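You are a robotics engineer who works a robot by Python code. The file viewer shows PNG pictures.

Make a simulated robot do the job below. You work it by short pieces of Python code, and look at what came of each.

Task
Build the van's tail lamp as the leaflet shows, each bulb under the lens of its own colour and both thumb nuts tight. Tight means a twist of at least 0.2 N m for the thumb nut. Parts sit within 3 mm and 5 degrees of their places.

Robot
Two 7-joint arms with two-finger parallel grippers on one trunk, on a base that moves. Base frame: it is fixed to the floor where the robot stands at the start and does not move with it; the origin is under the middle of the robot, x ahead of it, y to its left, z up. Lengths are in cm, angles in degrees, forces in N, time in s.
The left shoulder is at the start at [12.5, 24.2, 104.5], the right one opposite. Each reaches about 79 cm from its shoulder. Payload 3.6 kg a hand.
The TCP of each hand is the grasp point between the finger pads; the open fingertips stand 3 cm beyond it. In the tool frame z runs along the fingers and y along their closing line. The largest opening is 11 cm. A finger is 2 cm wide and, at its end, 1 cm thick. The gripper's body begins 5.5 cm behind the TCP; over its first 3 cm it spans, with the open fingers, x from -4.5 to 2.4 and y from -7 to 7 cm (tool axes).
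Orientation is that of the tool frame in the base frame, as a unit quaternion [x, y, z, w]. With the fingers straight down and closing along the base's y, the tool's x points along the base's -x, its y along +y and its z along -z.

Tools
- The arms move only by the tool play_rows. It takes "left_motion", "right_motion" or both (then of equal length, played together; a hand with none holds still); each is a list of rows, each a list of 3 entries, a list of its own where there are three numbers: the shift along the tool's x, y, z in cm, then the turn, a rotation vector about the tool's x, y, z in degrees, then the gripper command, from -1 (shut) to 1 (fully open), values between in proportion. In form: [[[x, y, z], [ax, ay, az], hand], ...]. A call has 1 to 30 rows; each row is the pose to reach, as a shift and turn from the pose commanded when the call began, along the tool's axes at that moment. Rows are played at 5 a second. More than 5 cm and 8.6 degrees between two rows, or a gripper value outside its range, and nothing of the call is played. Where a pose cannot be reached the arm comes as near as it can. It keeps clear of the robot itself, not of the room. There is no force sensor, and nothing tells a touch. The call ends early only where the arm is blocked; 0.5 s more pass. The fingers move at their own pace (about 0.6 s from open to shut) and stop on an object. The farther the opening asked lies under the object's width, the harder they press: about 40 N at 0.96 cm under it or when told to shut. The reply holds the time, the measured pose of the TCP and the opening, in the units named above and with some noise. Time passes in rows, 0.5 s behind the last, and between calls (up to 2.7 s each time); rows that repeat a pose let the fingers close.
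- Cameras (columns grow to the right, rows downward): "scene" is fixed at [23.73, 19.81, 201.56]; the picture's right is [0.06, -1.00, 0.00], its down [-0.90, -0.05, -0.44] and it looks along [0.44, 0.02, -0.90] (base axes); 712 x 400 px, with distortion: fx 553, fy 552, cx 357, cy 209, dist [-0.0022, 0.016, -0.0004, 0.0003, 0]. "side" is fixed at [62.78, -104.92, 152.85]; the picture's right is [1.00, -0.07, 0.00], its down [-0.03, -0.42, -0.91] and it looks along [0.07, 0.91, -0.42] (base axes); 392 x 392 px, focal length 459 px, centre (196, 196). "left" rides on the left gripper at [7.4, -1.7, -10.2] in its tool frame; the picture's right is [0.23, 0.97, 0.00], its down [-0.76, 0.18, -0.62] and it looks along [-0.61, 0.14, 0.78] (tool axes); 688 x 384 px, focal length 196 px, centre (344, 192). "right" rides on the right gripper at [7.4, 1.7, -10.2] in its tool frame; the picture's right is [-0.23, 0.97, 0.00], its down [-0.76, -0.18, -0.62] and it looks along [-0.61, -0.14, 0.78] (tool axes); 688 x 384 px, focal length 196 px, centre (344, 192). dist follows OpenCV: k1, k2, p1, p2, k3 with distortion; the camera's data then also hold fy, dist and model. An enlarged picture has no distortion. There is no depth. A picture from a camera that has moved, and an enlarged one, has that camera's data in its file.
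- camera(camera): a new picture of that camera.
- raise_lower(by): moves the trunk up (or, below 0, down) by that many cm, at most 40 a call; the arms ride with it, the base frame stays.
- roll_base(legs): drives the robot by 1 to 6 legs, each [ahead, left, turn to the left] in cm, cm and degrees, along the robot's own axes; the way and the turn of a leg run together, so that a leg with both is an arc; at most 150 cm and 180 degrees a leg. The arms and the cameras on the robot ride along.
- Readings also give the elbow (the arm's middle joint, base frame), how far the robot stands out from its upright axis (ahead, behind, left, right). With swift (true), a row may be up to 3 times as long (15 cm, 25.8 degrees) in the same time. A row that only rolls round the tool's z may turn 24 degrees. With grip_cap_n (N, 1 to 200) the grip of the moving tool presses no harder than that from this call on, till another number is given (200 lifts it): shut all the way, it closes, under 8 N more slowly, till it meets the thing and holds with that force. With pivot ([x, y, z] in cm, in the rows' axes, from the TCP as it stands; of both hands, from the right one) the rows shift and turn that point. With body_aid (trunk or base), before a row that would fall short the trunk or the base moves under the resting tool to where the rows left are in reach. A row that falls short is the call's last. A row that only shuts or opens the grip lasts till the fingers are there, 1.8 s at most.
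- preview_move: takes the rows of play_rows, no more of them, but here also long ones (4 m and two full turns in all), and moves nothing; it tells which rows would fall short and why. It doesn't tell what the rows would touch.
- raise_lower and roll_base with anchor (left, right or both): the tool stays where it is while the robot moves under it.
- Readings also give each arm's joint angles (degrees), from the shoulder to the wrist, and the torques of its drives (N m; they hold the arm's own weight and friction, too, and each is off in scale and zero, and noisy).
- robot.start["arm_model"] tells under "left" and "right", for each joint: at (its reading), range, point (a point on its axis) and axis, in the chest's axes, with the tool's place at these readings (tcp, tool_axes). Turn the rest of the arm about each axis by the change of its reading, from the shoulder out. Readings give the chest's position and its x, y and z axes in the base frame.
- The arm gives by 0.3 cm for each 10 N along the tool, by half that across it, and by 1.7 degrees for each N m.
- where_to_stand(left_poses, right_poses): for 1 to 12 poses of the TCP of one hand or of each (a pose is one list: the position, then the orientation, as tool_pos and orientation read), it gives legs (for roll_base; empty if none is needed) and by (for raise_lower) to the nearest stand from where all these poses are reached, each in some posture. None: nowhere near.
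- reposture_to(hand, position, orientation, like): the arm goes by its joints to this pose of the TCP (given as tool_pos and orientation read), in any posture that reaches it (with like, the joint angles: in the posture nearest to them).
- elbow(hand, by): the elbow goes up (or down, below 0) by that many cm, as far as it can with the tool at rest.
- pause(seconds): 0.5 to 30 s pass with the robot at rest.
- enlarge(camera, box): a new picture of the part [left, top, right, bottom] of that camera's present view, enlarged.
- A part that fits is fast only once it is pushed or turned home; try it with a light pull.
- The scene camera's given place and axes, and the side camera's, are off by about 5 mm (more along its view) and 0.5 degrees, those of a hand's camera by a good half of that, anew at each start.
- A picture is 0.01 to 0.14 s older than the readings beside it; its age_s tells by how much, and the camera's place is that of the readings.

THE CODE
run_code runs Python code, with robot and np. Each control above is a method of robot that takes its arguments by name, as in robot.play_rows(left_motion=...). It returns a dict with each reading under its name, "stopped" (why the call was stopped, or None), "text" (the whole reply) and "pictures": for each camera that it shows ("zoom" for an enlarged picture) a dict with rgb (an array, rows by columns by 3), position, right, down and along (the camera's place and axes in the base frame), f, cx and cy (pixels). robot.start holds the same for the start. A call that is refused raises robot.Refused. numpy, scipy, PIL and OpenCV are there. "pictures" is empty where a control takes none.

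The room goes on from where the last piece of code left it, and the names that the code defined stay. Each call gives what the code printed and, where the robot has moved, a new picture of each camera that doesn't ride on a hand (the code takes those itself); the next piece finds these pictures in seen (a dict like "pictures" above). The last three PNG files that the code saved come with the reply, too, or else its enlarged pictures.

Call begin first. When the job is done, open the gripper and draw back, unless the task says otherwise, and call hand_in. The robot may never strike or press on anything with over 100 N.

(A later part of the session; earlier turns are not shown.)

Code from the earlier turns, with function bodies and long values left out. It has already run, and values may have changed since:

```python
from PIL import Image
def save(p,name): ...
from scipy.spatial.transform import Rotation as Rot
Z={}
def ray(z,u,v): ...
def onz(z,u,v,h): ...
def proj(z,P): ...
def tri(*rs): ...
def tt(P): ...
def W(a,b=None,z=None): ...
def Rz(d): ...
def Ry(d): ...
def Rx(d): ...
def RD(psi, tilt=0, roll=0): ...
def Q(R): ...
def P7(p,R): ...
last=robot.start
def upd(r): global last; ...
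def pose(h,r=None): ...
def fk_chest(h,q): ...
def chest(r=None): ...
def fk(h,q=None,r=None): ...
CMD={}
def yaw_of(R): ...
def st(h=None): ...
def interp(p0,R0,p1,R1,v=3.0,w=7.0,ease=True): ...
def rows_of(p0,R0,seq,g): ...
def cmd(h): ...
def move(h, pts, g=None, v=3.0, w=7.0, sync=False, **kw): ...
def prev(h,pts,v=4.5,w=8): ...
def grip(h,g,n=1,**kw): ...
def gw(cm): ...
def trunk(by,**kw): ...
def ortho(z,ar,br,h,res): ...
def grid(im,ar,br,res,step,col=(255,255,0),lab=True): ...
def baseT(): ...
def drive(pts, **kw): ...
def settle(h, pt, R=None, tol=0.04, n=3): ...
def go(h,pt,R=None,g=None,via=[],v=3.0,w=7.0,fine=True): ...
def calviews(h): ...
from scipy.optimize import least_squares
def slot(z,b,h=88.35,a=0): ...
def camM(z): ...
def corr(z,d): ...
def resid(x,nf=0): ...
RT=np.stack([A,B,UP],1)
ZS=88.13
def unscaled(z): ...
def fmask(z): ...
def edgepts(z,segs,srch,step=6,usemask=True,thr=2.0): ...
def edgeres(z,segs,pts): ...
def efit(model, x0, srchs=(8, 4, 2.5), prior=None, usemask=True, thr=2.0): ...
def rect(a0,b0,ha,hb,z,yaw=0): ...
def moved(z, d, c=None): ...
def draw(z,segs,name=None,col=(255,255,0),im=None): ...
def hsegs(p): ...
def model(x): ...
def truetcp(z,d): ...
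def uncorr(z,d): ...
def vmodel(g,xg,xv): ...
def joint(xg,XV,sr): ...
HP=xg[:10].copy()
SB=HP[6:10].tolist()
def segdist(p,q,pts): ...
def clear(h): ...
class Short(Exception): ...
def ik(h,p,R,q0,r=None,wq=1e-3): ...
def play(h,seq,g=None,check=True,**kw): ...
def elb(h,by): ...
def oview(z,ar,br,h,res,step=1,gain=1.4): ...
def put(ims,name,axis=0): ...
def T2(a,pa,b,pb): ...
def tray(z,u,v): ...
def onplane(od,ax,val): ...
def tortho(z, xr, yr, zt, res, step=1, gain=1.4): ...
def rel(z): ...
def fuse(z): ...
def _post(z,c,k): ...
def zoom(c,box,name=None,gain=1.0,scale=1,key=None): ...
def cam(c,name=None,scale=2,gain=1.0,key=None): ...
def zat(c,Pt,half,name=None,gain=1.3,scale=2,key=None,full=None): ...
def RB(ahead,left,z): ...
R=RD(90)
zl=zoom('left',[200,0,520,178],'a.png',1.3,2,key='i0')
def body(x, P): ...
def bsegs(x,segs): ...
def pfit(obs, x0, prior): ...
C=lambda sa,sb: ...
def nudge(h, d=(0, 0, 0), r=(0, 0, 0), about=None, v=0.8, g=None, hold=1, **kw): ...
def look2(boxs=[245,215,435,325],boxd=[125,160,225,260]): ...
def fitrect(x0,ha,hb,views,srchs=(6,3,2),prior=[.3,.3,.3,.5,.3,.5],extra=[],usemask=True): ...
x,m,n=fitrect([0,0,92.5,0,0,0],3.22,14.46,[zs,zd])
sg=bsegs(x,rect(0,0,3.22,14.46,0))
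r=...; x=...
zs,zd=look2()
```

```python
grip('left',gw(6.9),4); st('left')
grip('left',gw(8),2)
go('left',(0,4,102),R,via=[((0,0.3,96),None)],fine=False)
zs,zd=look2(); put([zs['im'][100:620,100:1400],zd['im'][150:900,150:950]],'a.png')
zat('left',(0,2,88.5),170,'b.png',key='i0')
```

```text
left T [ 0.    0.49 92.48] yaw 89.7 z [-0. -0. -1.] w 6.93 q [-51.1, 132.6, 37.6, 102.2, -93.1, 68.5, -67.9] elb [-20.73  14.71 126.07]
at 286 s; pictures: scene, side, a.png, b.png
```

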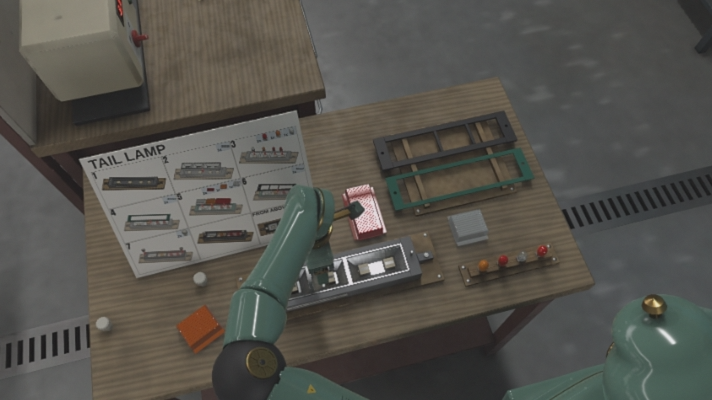

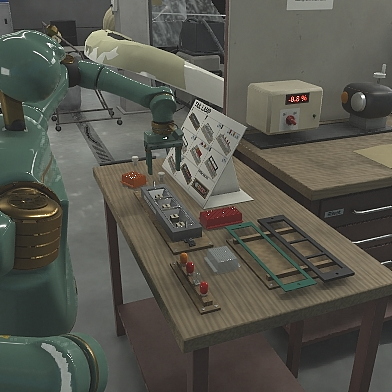

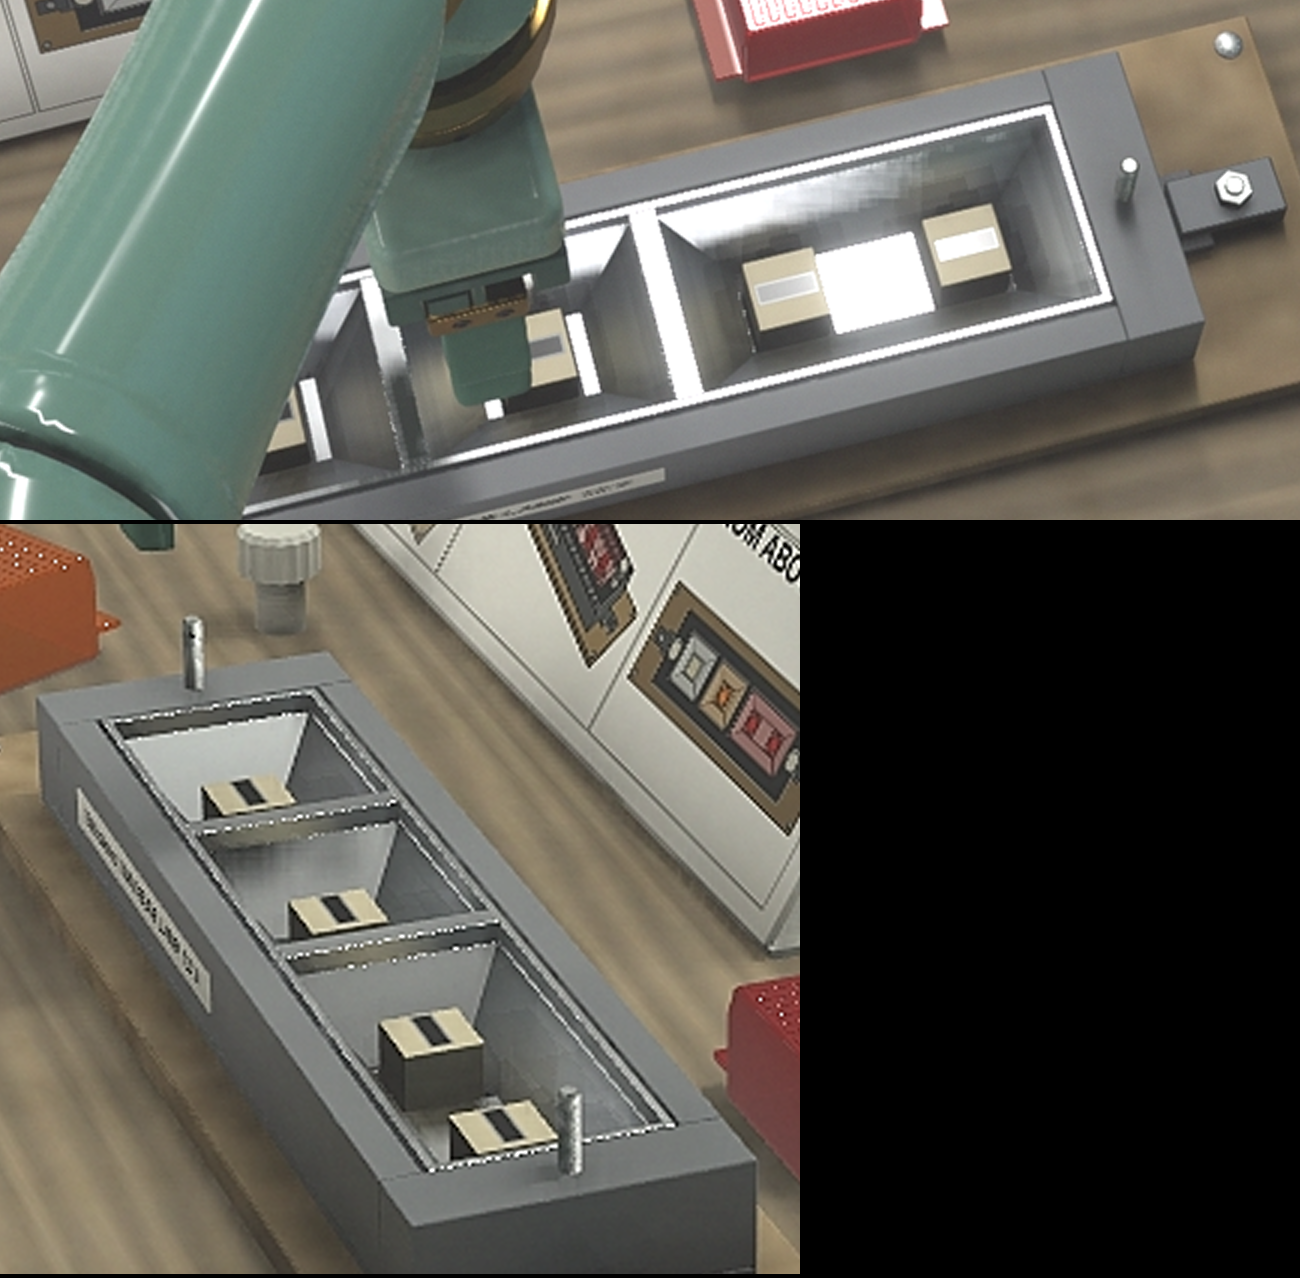

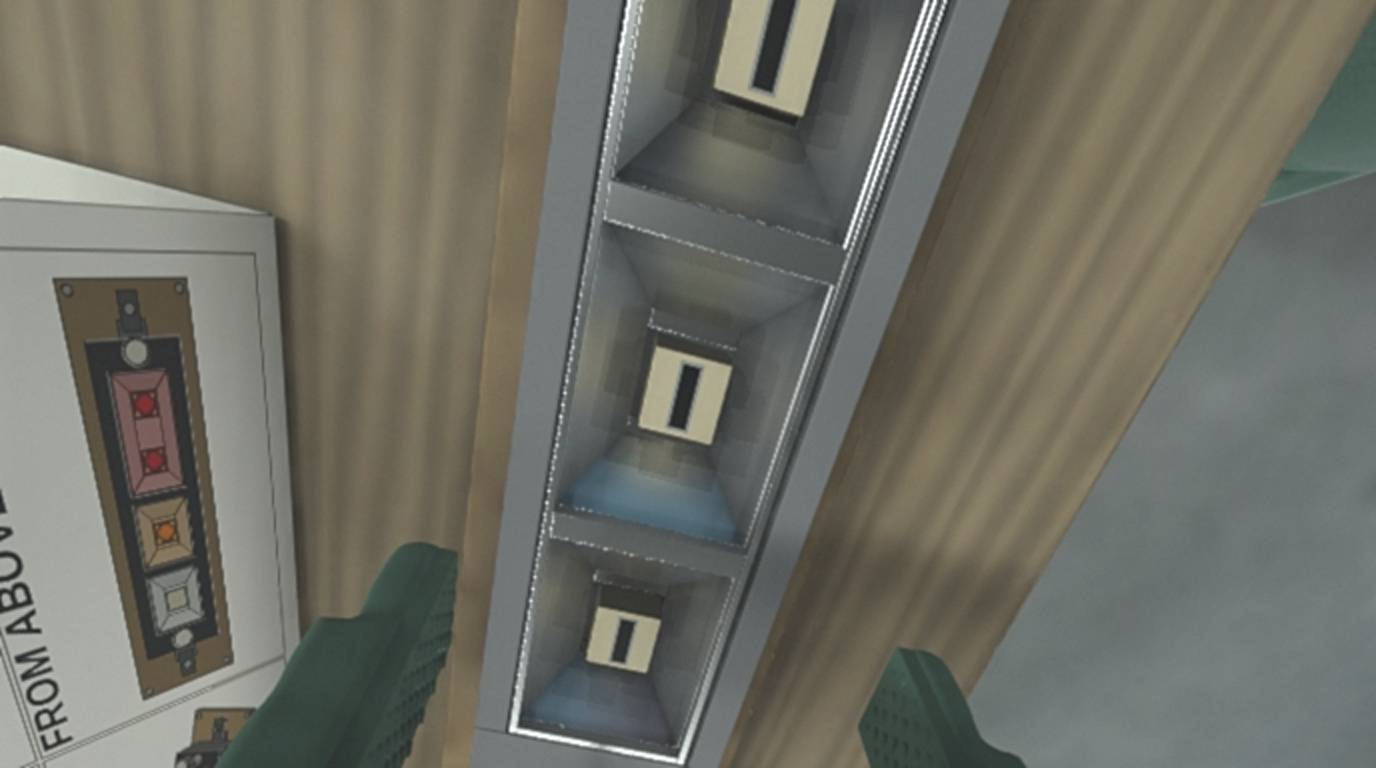

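```python
def zon(z,uv,a,b):
    hs=np.arange(84,96,0.01); P=W(np.stack([np.full_like(hs,a),np.full_like(hs,b),hs],1)); d=np.linalg.norm(proj(z,P)-uv,axis=1); return round(hs[d.argmin()],2),round(d.min(),1)
print('socket foot',zon(Z['Hsc'],(555,622),-1.09,SB[2]-1.09),zon(Z['Hsc'],(465,498),-1.09,SB[1]-1.09),zon(Z['Hsc'],(375,377),-1.09,SB[0]-1.09),'top',zon(Z['Hsc'],(465,443),-1.09,SB[1]-1.09))
x,r=pfit([(zs,C(-1,-1),(1211,401)),(zs,C(1,-1),(1149,205)),(zd,C(-1,-1),(578,797)),(zd,C(1,-1),(827,751)),(zd,C(-1,1),(252,347)),(zd,C(1,1),(465,315))],[0,0,89.3,0,0,0,3.22,14.46],[1,1,1,2,.3,2,.02,.03])
print(np.round(x,3),r)
P=T2('Rc',(733,573),'Rsc',(818,703))[0]; print('reflector on table: top',P,'bottom',zon(Z['Rsc'],(816,796),P[0]+.1,P[1]+.1))
```

```text
socket foot (np.float64(86.51), np.float64(1.8)) (np.float64(86.45), np.float64(0.5)) (np.float64(86.45), np.float64(0.7)) top (np.float64(88.11), np.float64(2.4))
[ 0.05  0.01 89.29  0.01  0.1  -0.03  3.23 14.46] [-0.1 -0.5  0.  -1.1  0.3  0.4 -1.6  0.2 -0.1  0.5  0.2 -0.5]
reflector on table: top [36.14 -5.51 87.67] bottom (np.float64(85.02), np.float64(5.8))
at 286 s; pictures: none, as the robot has not moved
```

```python
go('left',(-10,6,111),RD(90),fine=False); st('left')
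def repost(h,pt,R,like=None):
    kw={} if like is None else {'like':[float(v) for v in like]}
    r=upd(robot.reposture_to(hand=h,position=W(pt).tolist(),orientation=Q(R),**kw)); CMD.pop(h,None)
    if r['stopped']: print('STOPPED',r['stopped'])
q,e=ik('left',W(-10,6,111),RD(90),np.array([135,55,-100,115,-110,120,-70.])); print(q,e)
repost('left',(-10,6,111),RD(90),q); st()
```

```text
left T [-10.04   6.1  111.23] yaw 90.4 z [-0. -0. -1.] w 8.03 q [-5.7, 115.0, 25.6, 116.9, -97.4, 105.3, -87.7] elb [-35.28  20.39 130.1 ]
[ 138.29   76.07 -109.41  117.12 -119.24  128.51  -94.54] 0.00013987533832883085
left T [ -9.97   6.02 111.1 ] yaw 90.0 z [-0. -0. -1.] w 8.03 q [134.2, 76.2, -105.4, 116.8, -120.3, 129.4, -95.1] elb [-32.89  22.66 122.89]
right T [-39.96 -87.38  97.95] yaw -90.0 z [-0.01  0.   -1.  ] w 11.0 q [87.9, 146.4, -90.4, 127.2, -115.3, 95.2, -138.4] elb [-65.49 -75.01 122.26]
base T [-48.91 -30.99] hd -0.1 chest [-43.48 -31.32 117.77] travel [-29.0, 47.3] out [44.7, 32.8, 60.6, 62.0] t 292.0
at 292 s; pictures: scene, side
```

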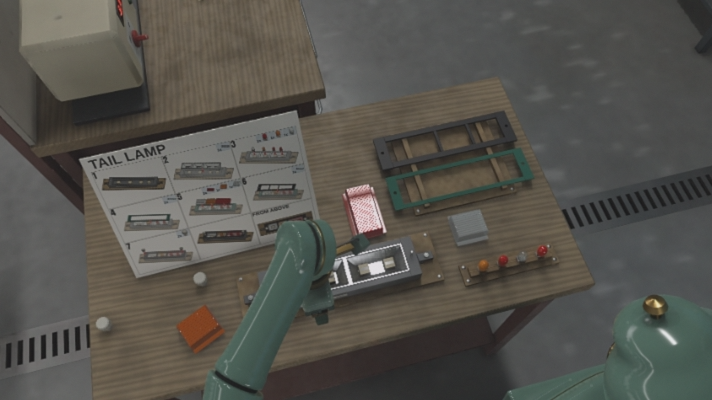

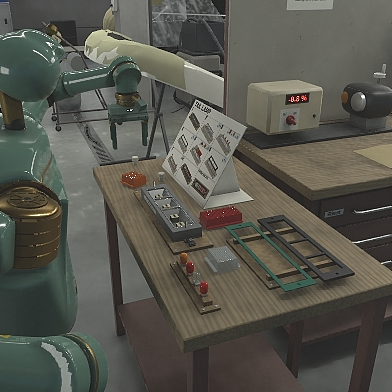

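```python
def jac(h):
    q=np.array(last[h+'_joint angles']); p,Rm,_=fk(h,q); J=np.zeros((6,7))
    for i in range(7):
        dq=np.zeros(7); dq[i]=0.1; p2,R2,_=fk(h,q+dq)
        J[:3,i]=(p2-p)@RT/100/np.radians(.1); J[3:,i]=Rot.from_matrix(R2@Rm.T).as_rotvec()@RT/np.radians(.1)
    return J
def tq(h,n=1):
    ts=[np.array(last[h+'_joint torques'])]
    for i in range(n-1): upd(robot.pause(seconds=0.5)); ts.append(np.array(last[h+'_joint torques']))
    return np.mean(ts,0)
def force(h,t0,n=1):
    # force that the hand puts on the world (table frame), from the change in drive torques
    J=jac(h)[:3]; d=tq(h,n)-t0; w=np.array([1,1,1.5,1.5,3,3,3.]); return np.linalg.lstsq((J*w).T,d*w,rcond=None)[0]
def err(h): return tt(pose(h)[0])-tt(cmd(h)[0])
go('left',(0,-1.7,93.3),RD(90),g=-1,via=[((0,-1.7,100),None)],v=2.5); st('left')
nudge('left',(0,0,-0.5),v=0.3); t0=tq('left',3); print(err('left'))
for i in range(5):
    nudge('left',(0,0,-0.2),v=0.2); F=force('left',t0,2); print('%.2f'%tt(cmd('left')[0])[2],tt(pose('left')[0]),err('left'),F)
    if F[2]<-10: break
zs,zd=look2(); put([zd['im'][150:900,150:950]],'a.png')
nudge('left',(0,0,6),v=2)
```

```text
left T [ 0.03 -1.54 93.3 ] yaw 90.1 z [ 0.01  0.   -1.  ] w 0.03 q [104.6, 55.4, -106.3, 102.9, -117.8, 93.0, -70.5] elb [-21.28  16.75 118.36]
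[0.19 0.14 0.02]
92.60 [ 0.07 -1.61 92.53] [ 0.07  0.09 -0.07] [ 0.16 -0.25 -0.64]
92.40 [ 0.07 -1.67 92.46] [0.07 0.03 0.06] [-1.12  0.45 -0.31]
92.20 [ 0.07 -1.67 92.45] [0.07 0.03 0.25] [ 1.9  -2.74 -6.92]
92.00 [ 0.05 -1.7  92.45] [0.05 0.   0.45] [-0.36 -4.3  -9.55]
91.80 [ 0.06 -1.7  92.45] [ 0.06 -0.    0.65] [  1.56  -6.01 -11.13]
at 305 s; pictures: scene, side, a.png
```

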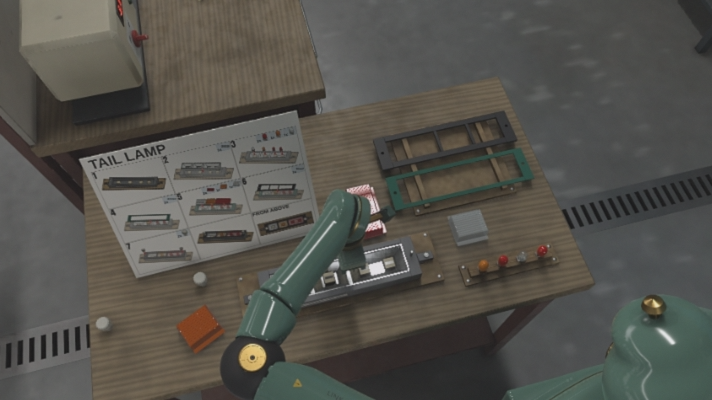

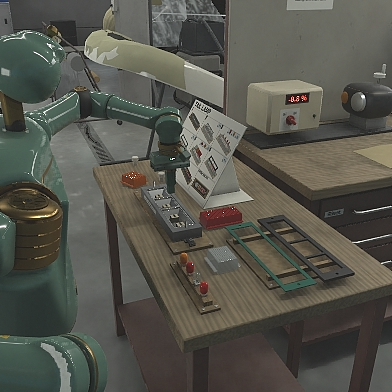

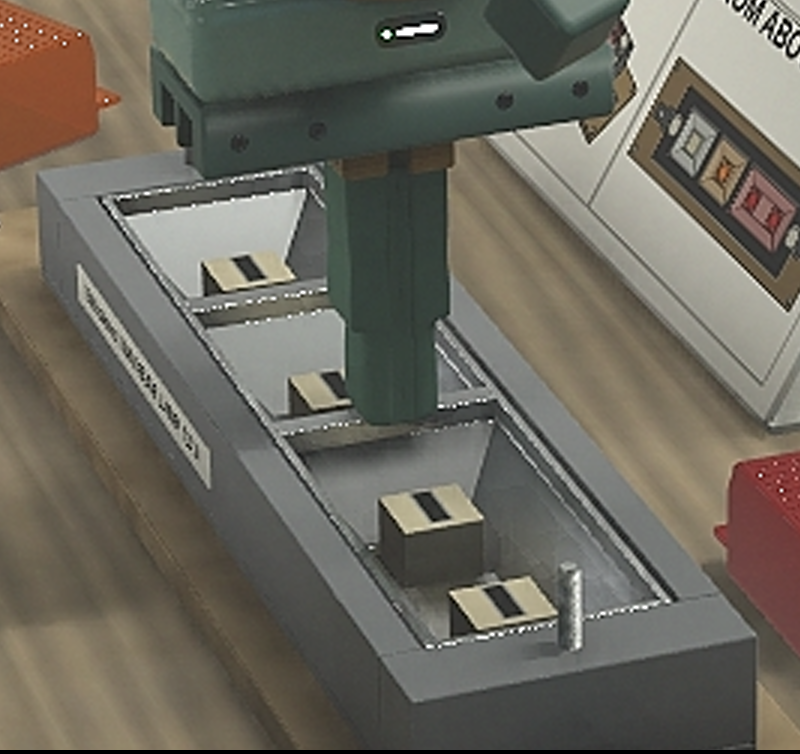

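```python
go('left',(-6,-33,101),RD(90),g=gw(4.5),via=[((-3,-12,101),None)]); st('left')
upd(robot.pause(seconds=0.5))
zb1=zat('left',(-6,-34,88),130,'a.png',key='b1')
zb2=zoom('side',[165,245,225,305],'b.png',1.3,3,key='b2')
go('left',(-4,-37,100),RD(0)); st('left')
upd(robot.pause(seconds=0.5))
zb3=zat('left',(-6,-37,88),140,'c.png',key='b3')
```

```text
left T [ -5.99 -33.09 101.09] yaw 89.8 z [-0.01  0.   -1.  ] w 4.48 q [107.5, 10.1, -94.3, 97.3, -114.7, 104.2, -36.0] elb [-10.35  -4.57 121.68]
left T [ -4.1  -36.8  100.07] yaw 0.1 z [ 0. -0. -1.] w 4.48 q [112.1, 1.9, -102.1, 86.7, -104.7, 94.8, -126.1] elb [-10.72  -9.02 123.74]
at 316 s; pictures: scene, side, a.png, b.png, c.png
```

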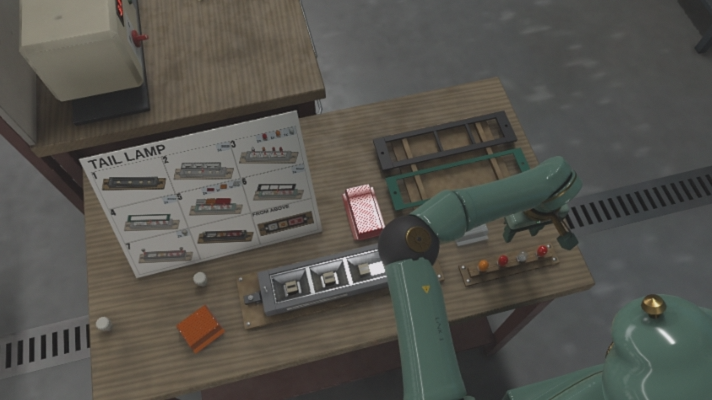

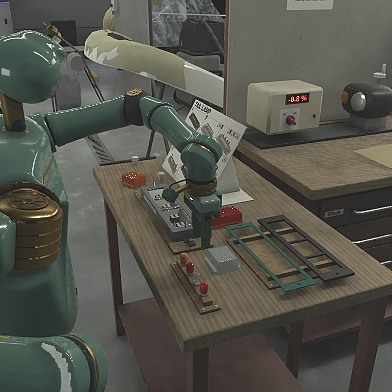

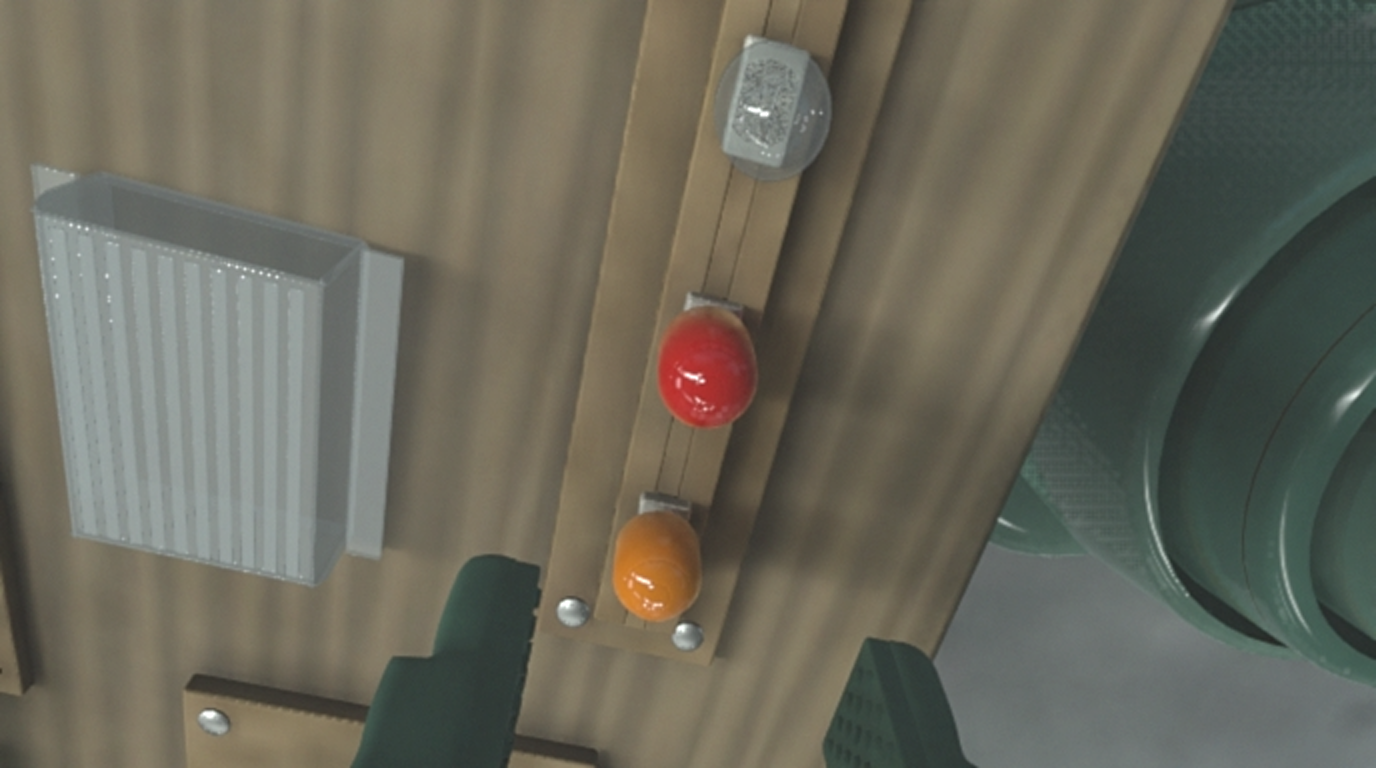

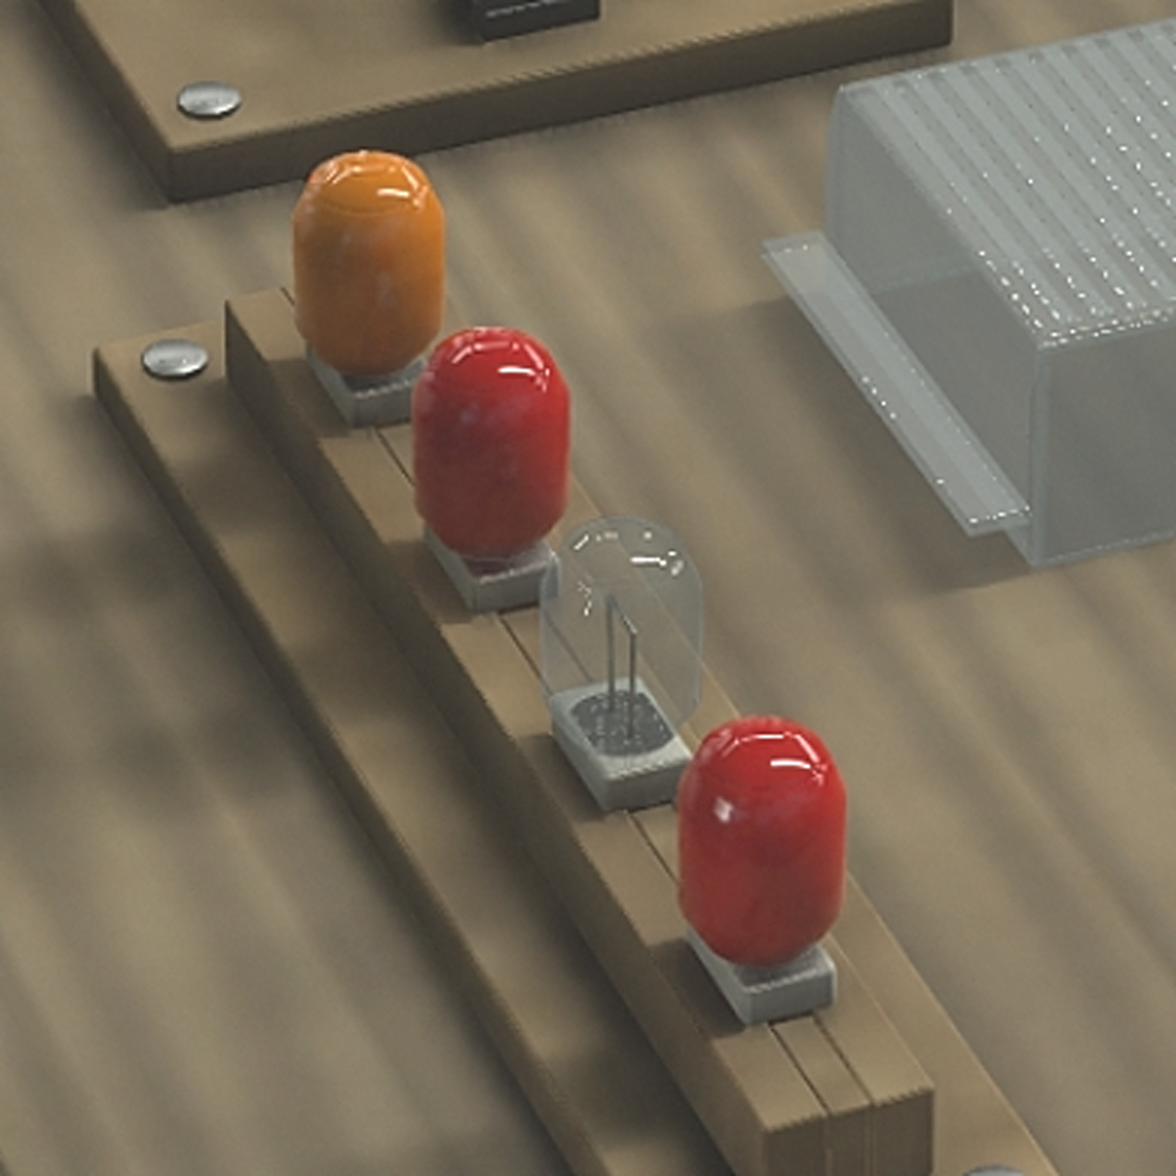

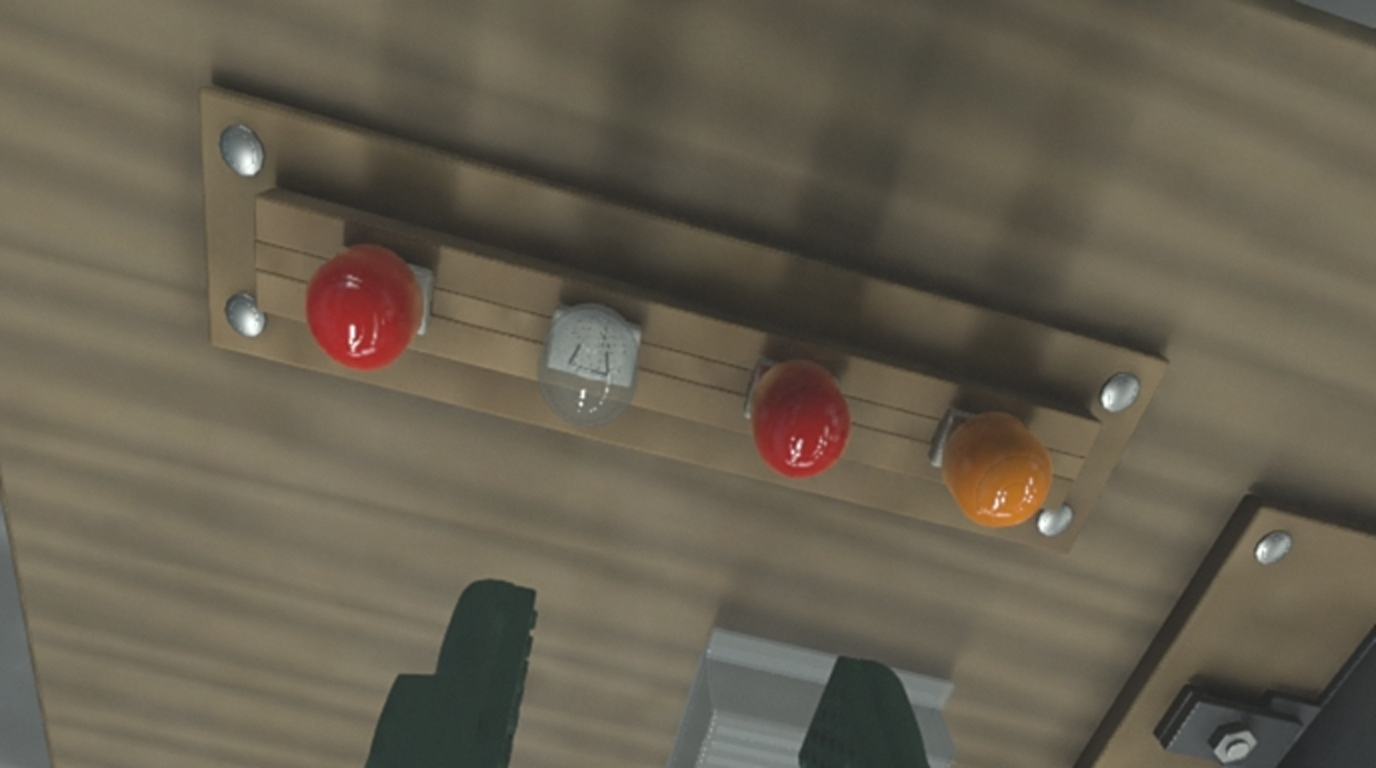

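```python
def TN(*L):
    P,e=tri(*[ray(Z[k],*p) for k,p in L]); return np.round(tt(P),2),e
print('orange',TN(('b1',(657,565)),('b2',(369,263)),('b3',(997,469)),('Bc',(521,536))))
print('red1',TN(('b1',(707,366)),('b2',(492,444)),('b3',(801,419)),('Bc',(696,494))))
print('clear',TN(('b1',(774,110)),('b2',(622,637)),('b3',(589,364)),('Bc',(868,451))))
print('red2',TN(('b2',(762,841)),('b3',(364,307)),('Bc',(1040,408))))
print('rail corners',TN(('b2',(764,1131)),('b3',(258,196)),('Bc',(1131,448))),TN(('b2',(226,301)),('b3',(1100,422)),('Bc',(410,631))))
b2=Z['b2']
print('top',zon(b2,(764,722),-6.0,-44.0),'collar top',zon(b2,(748,992),-6.55,-44.85),'collar foot',zon(b2,(749,1022),-6.55,-44.85), 'px/cm',np.linalg.norm(proj(b2,W(-6,-44,89))-proj(b2,W(np.array([-6,-44,89.])+RT.T@b2['right']))))
put([oview(Z['b3'],(-9,-3),(-48,-26),87.05,0.016,.5),oview(Z['b1'],(-9,-3),(-48,-26),87.05,0.016,.5)],'a.png')
```

```text
orange (array([ -6.09, -30.18,  89.01]), [0.05, 0.07, 0.11, 0.07])
red1 (array([ -6.1 , -34.67,  89.  ]), [0.05, 0.08, 0.1, 0.03])
clear (array([ -6.12, -39.17,  89.  ]), [0.07, 0.09, 0.07, 0.06])
red2 (array([ -6.1 , -43.66,  89.01]), [0.06, 0.08, 0.03])
rail corners (array([ -7.13, -46.3 ,  87.03]), [0.04, 0.1, 0.06]) (array([ -7.12, -27.39,  86.96]), [0.08, 0.13, 0.06])
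top (np.float64(90.94), np.float64(12.0)) collar top (np.float64(87.84), np.float64(10.8)) collar foot (np.float64(87.41), np.float64(9.7)) px/cm 85.23744288023823
at 316 s; pictures: a.png
```

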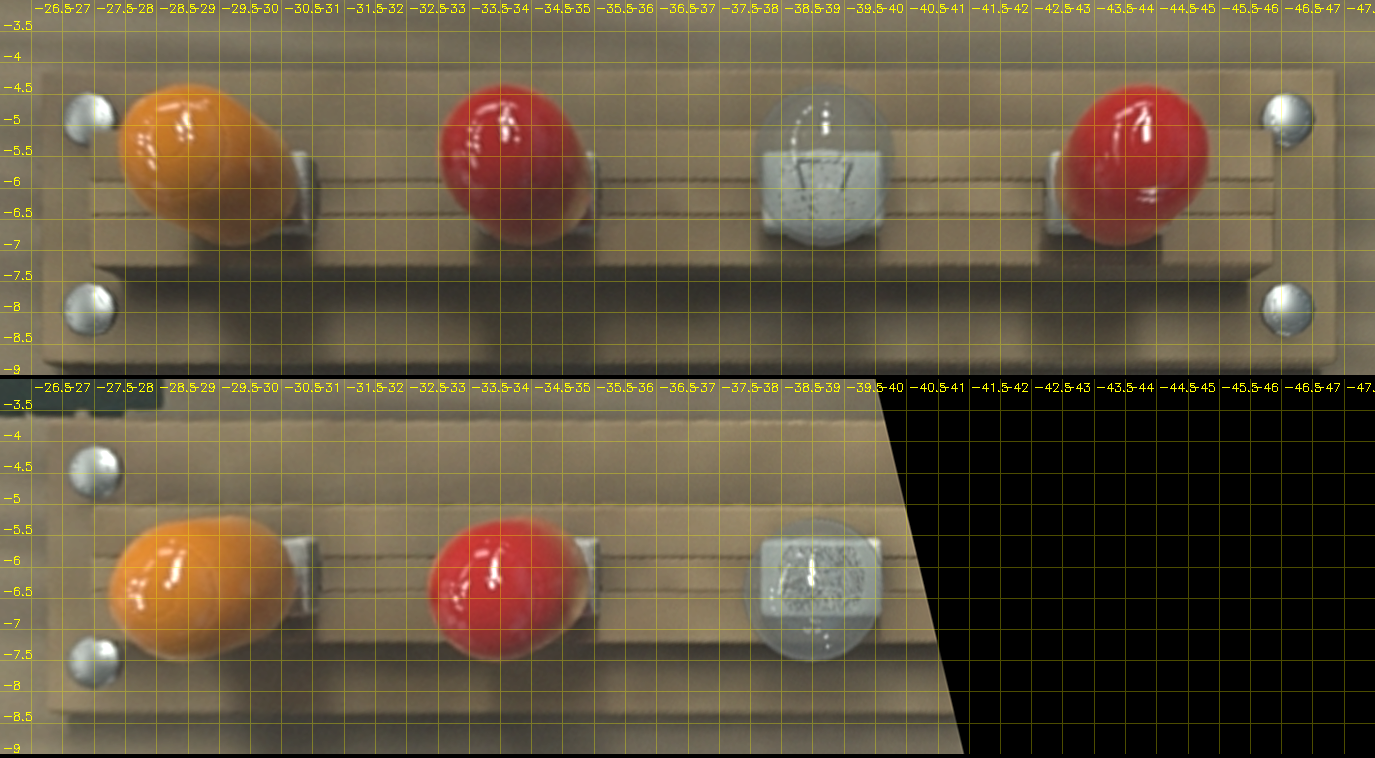

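```python
BULB={'orange':-30.18,'red1':-34.67,'clear':-39.17,'red2':-43.66}
def tzoom(name=None,key='t',box=[294,120,404,182],gain=1.4): return zoom('left',box,name,gain,2,key=key)
R=RD(90)
go('left',(-6.11,BULB['clear'],96),R,g=gw(3.8),via=[((-6,-38,99),R)])
go('left',(-6.11,BULB['clear'],91.05),R,v=1.5); st('left')
zA=zoom('left',[274,115,424,199],'a.png',1.4,2,key='t')
zoom('side',[165,235,235,305],'b.png',1.3,2)
```

```text
left T [ -6.1  -39.3   90.97] yaw 90.0 z [ 0.  0. -1.] w 3.77 q [96.5, -1.8, -100.3, 85.1, -120.6, 95.4, -31.3] elb [-10.27 -11.2  115.37]
at 324 s; pictures: scene, side, a.png, b.png
```

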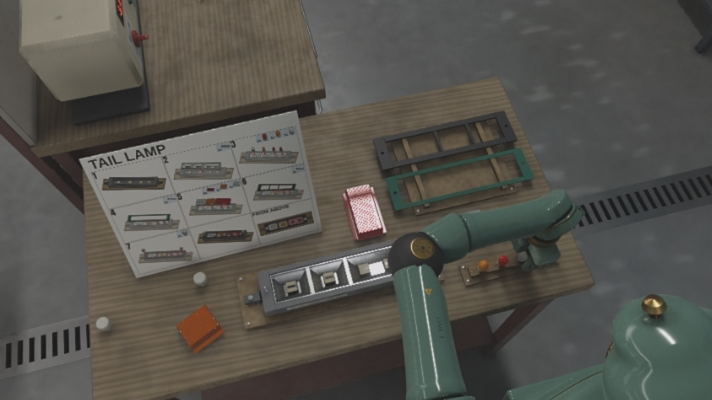

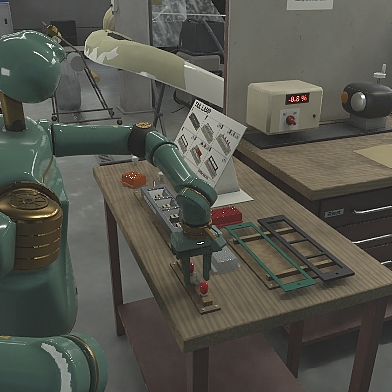

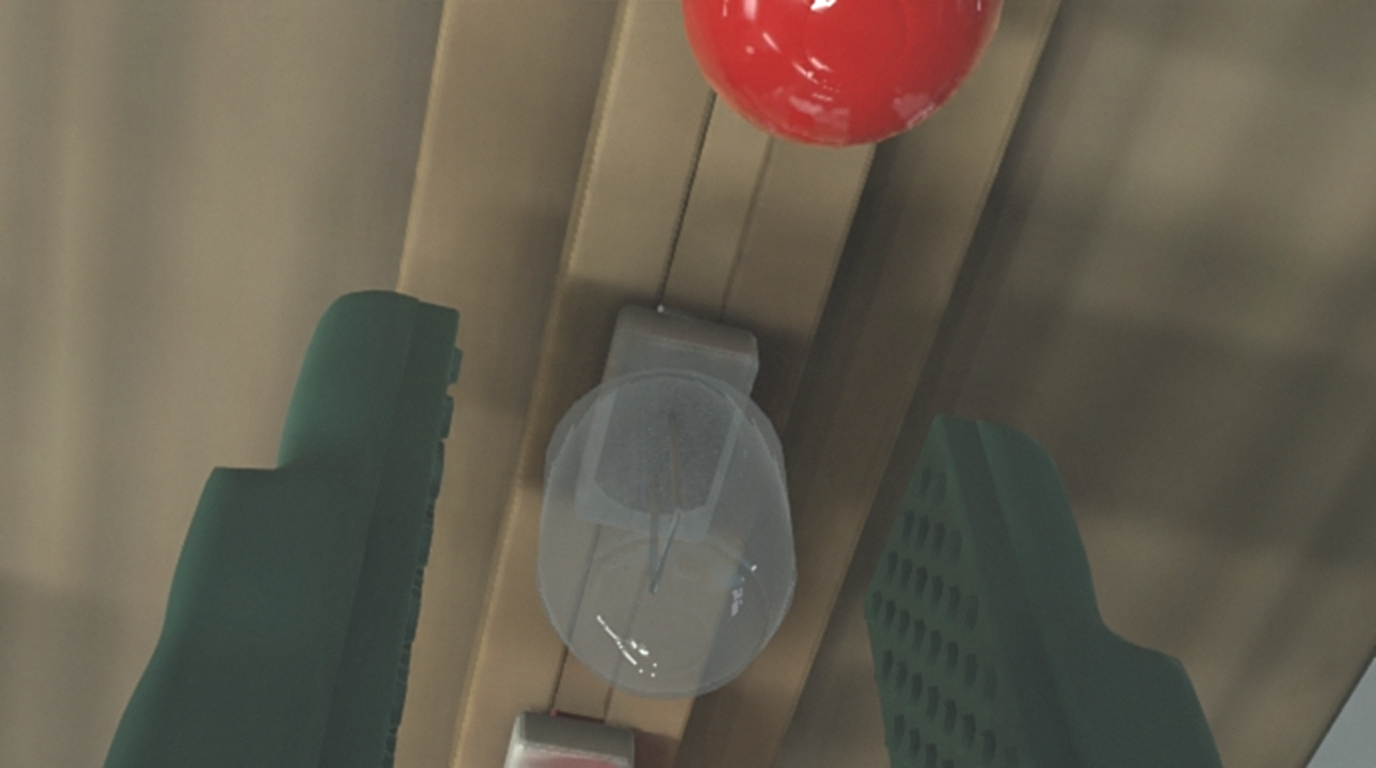

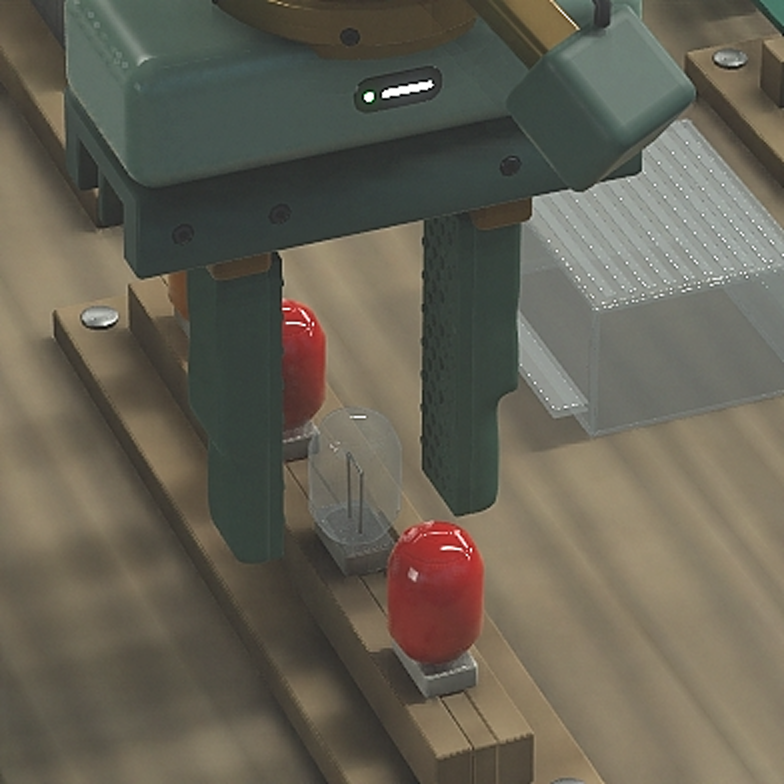

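```python
cs=np.array([onplane(tray(zA,*p),2,3.5) for p in [(617,333),(757,363),(577,515),(708,541)]]); print(cs,cs.mean(0))
grip('left',gw(2.6),2,grip_cap_n=12)
grip('left',-1,6); st('left')
zB=zoom('left',[274,115,424,199],None,1.4,2,key='t1'); t0=tq('left',2)
for i in range(3):
    nudge('left',(0,0,0.5),v=0.25); print(err('left'),force('left',t0))
nudge('left',(0,0,4),v=1); st('left')
zC=zoom('left',[274,115,424,199],None,1.4,2,key='t2')
put([zB['im'][200:768,350:1000],zC['im'][200:768,350:1000]],'a.png',1)
zD=zoom('side',[165,225,235,295],'b.png',1.3,3,key='t3')
```

```text
[[ 0.82 -0.66  3.5 ]
 [ 0.82  0.53  3.5 ]
 [-0.98 -0.61  3.5 ]
 [-0.97  0.58  3.5 ]] [-0.08 -0.04  3.5 ]
left T [ -6.16 -39.23  91.05] yaw 89.8 z [-0.  0. -1.] w 1.92 q [96.6, -2.0, -100.3, 84.9, -120.4, 95.5, -31.5] elb [-10.16 -10.91 115.35]
[ 0.1   0.02 -0.1 ] [0.39 0.19 1.42]
[-0.14 -0.12  0.18] [-1.31 -0.08  1.71]
[-0.12  0.04  0.09] [0.48 1.16 0.74]
left T [ -6.23 -39.22  96.71] yaw 90.0 z [ 0.  0. -1.] w 1.92 q [102.9, -1.2, -97.2, 86.7, -116.5, 99.9, -33.2] elb [-10.22 -10.62 119.19]
at 332 s; pictures: scene, side, a.png, b.png
```

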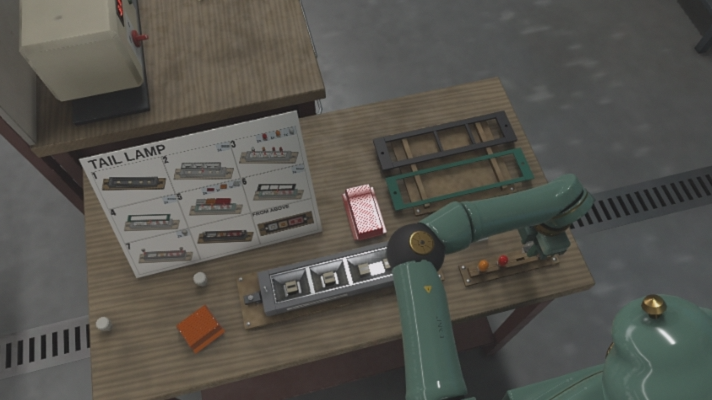

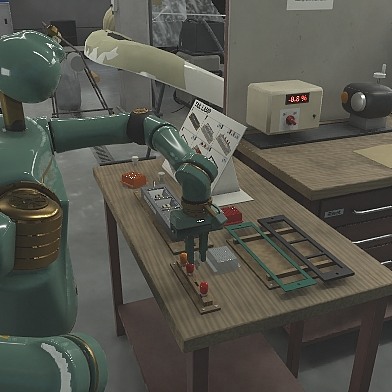

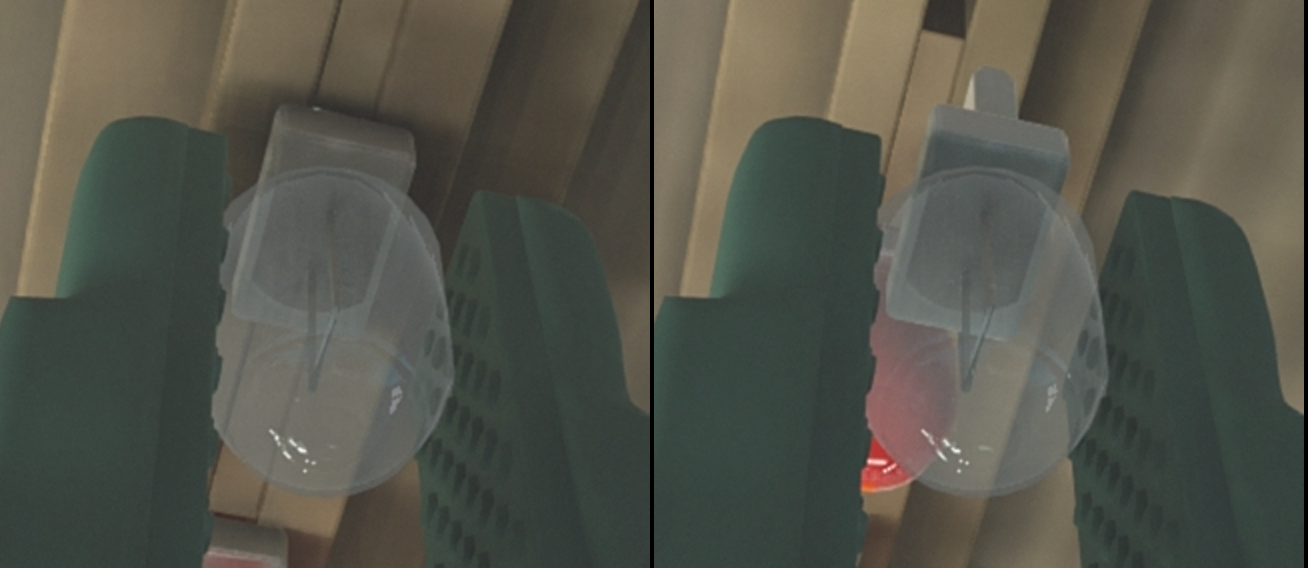

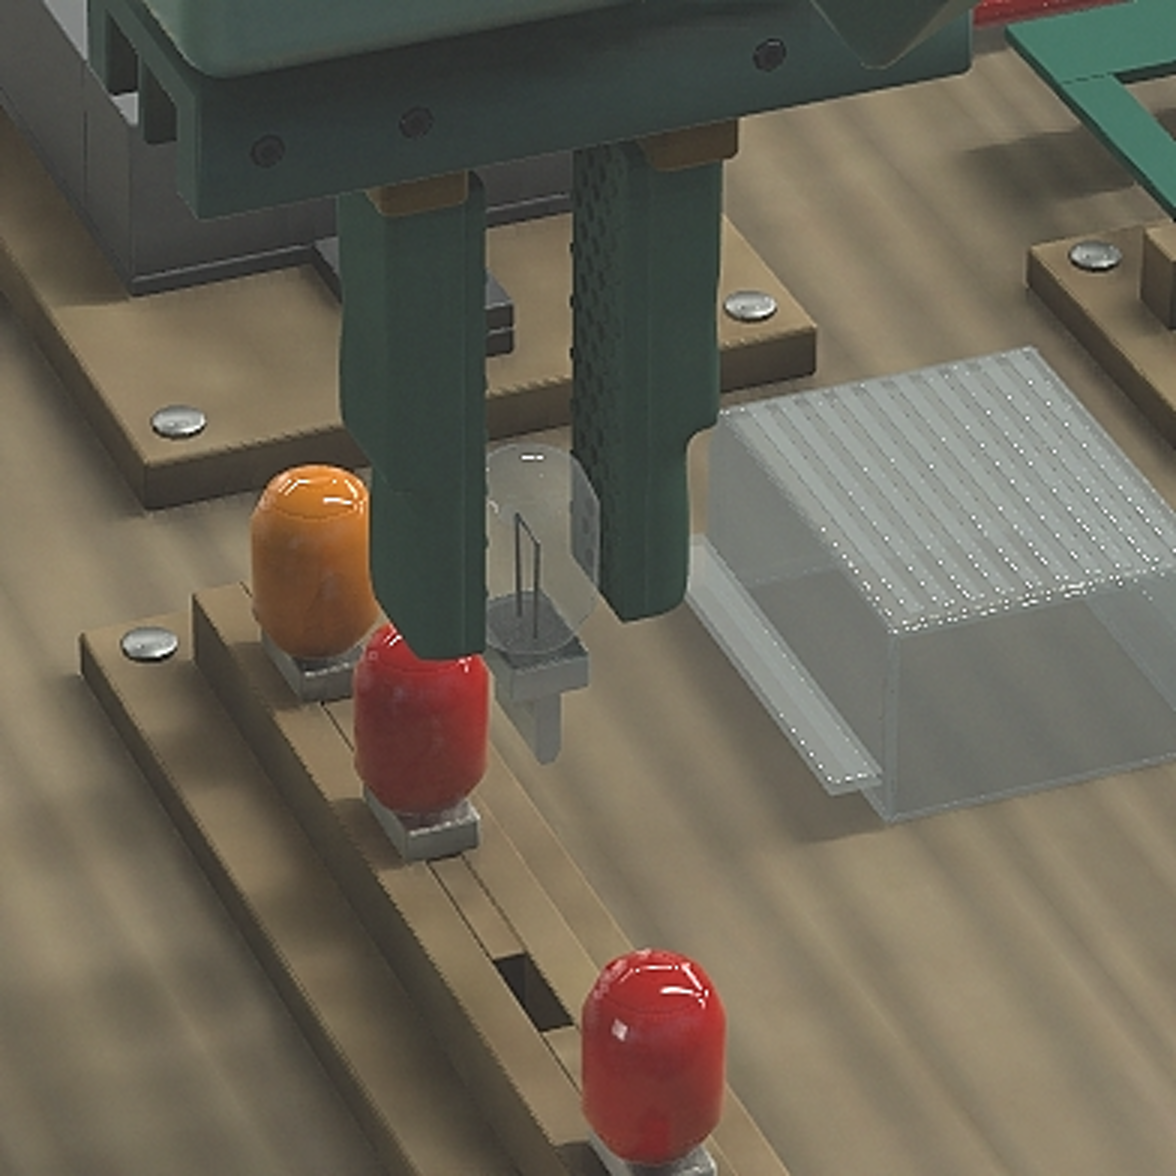

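```python
print('wedge tip',onplane(tray(zC,350+992-654,200+68),0,0.72),'collar',[onplane(tray(zC,350+u-654,200+v),2,3.5) for u,v in[(928,134),(1066,161),(886,316),(1021,342)]])
def socksegs(b): return rect(0,b,1.09,1.09,ZS)+rect(0,b,0.31,0.91,ZS)
def locate(z,segs,srchs=(14,7,3),prior=(.2,.2,.06),usemask=True,thr=2.0):
    # shift of the camera (table frame) that makes the fixed edges fit
    x,m,n=efit(lambda x:[(moved(z,np.r_[x,0,0,0]),segs)],np.zeros(3),srchs,prior=prior,usemask=usemask,thr=thr)
    return x,m,n,moved(z,np.r_[x,0,0,0])
def over_socket(b,tip,name=None):
    z=zoom('left',[299,85,419,152],None,1.4,2,key='t4')
    x,m,n,zc=locate(z,socksegs(b)); p,Rm=z['tcp']; wp=tt(p+Rm@np.array(tip))+x
    print('cam shift',x,m,n,'wedge tip at',wp,'yaw %.2f'%yaw_of(Rm))
    im=draw(zc,socksegs(b),col=(255,0,0)); im=draw(zc,rect(wp[0],wp[1],.2,.8,wp[2]),im=im,col=(0,255,255))
    if name: Image.fromarray(im).save(name)
    return wp,im
tip=(-0.07,0,5.15)
go('left',(0,SB[0],95.2),R,via=[((-6,-39,100),None),((0,SB[0]-2,100),None)],v=3); st('left')
wp,im=over_socket(SB[0],tip,'a.png')
```

```text
wedge tip [ 0.72 -0.    5.27] collar [array([ 0.82, -0.61,  3.5 ]), array([0.85, 0.56, 3.5 ]), array([-0.98, -0.57,  3.5 ]), array([-0.96,  0.66,  3.5 ])]
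left T [ 0.03 10.31 95.2 ] yaw 90.3 z [ 0.    0.01 -1.  ] w 1.92 q [110.0, 67.2, -109.3, 94.9, -116.3, 96.6, -92.0] elb [-26.87  20.67 118.75]
cam shift [0.01 0.   0.06] 0.1627888319906381 77 wedge tip at [ 0.1  10.43 90.17] yaw 90.28
at 338 s; pictures: scene, side, a.png
```

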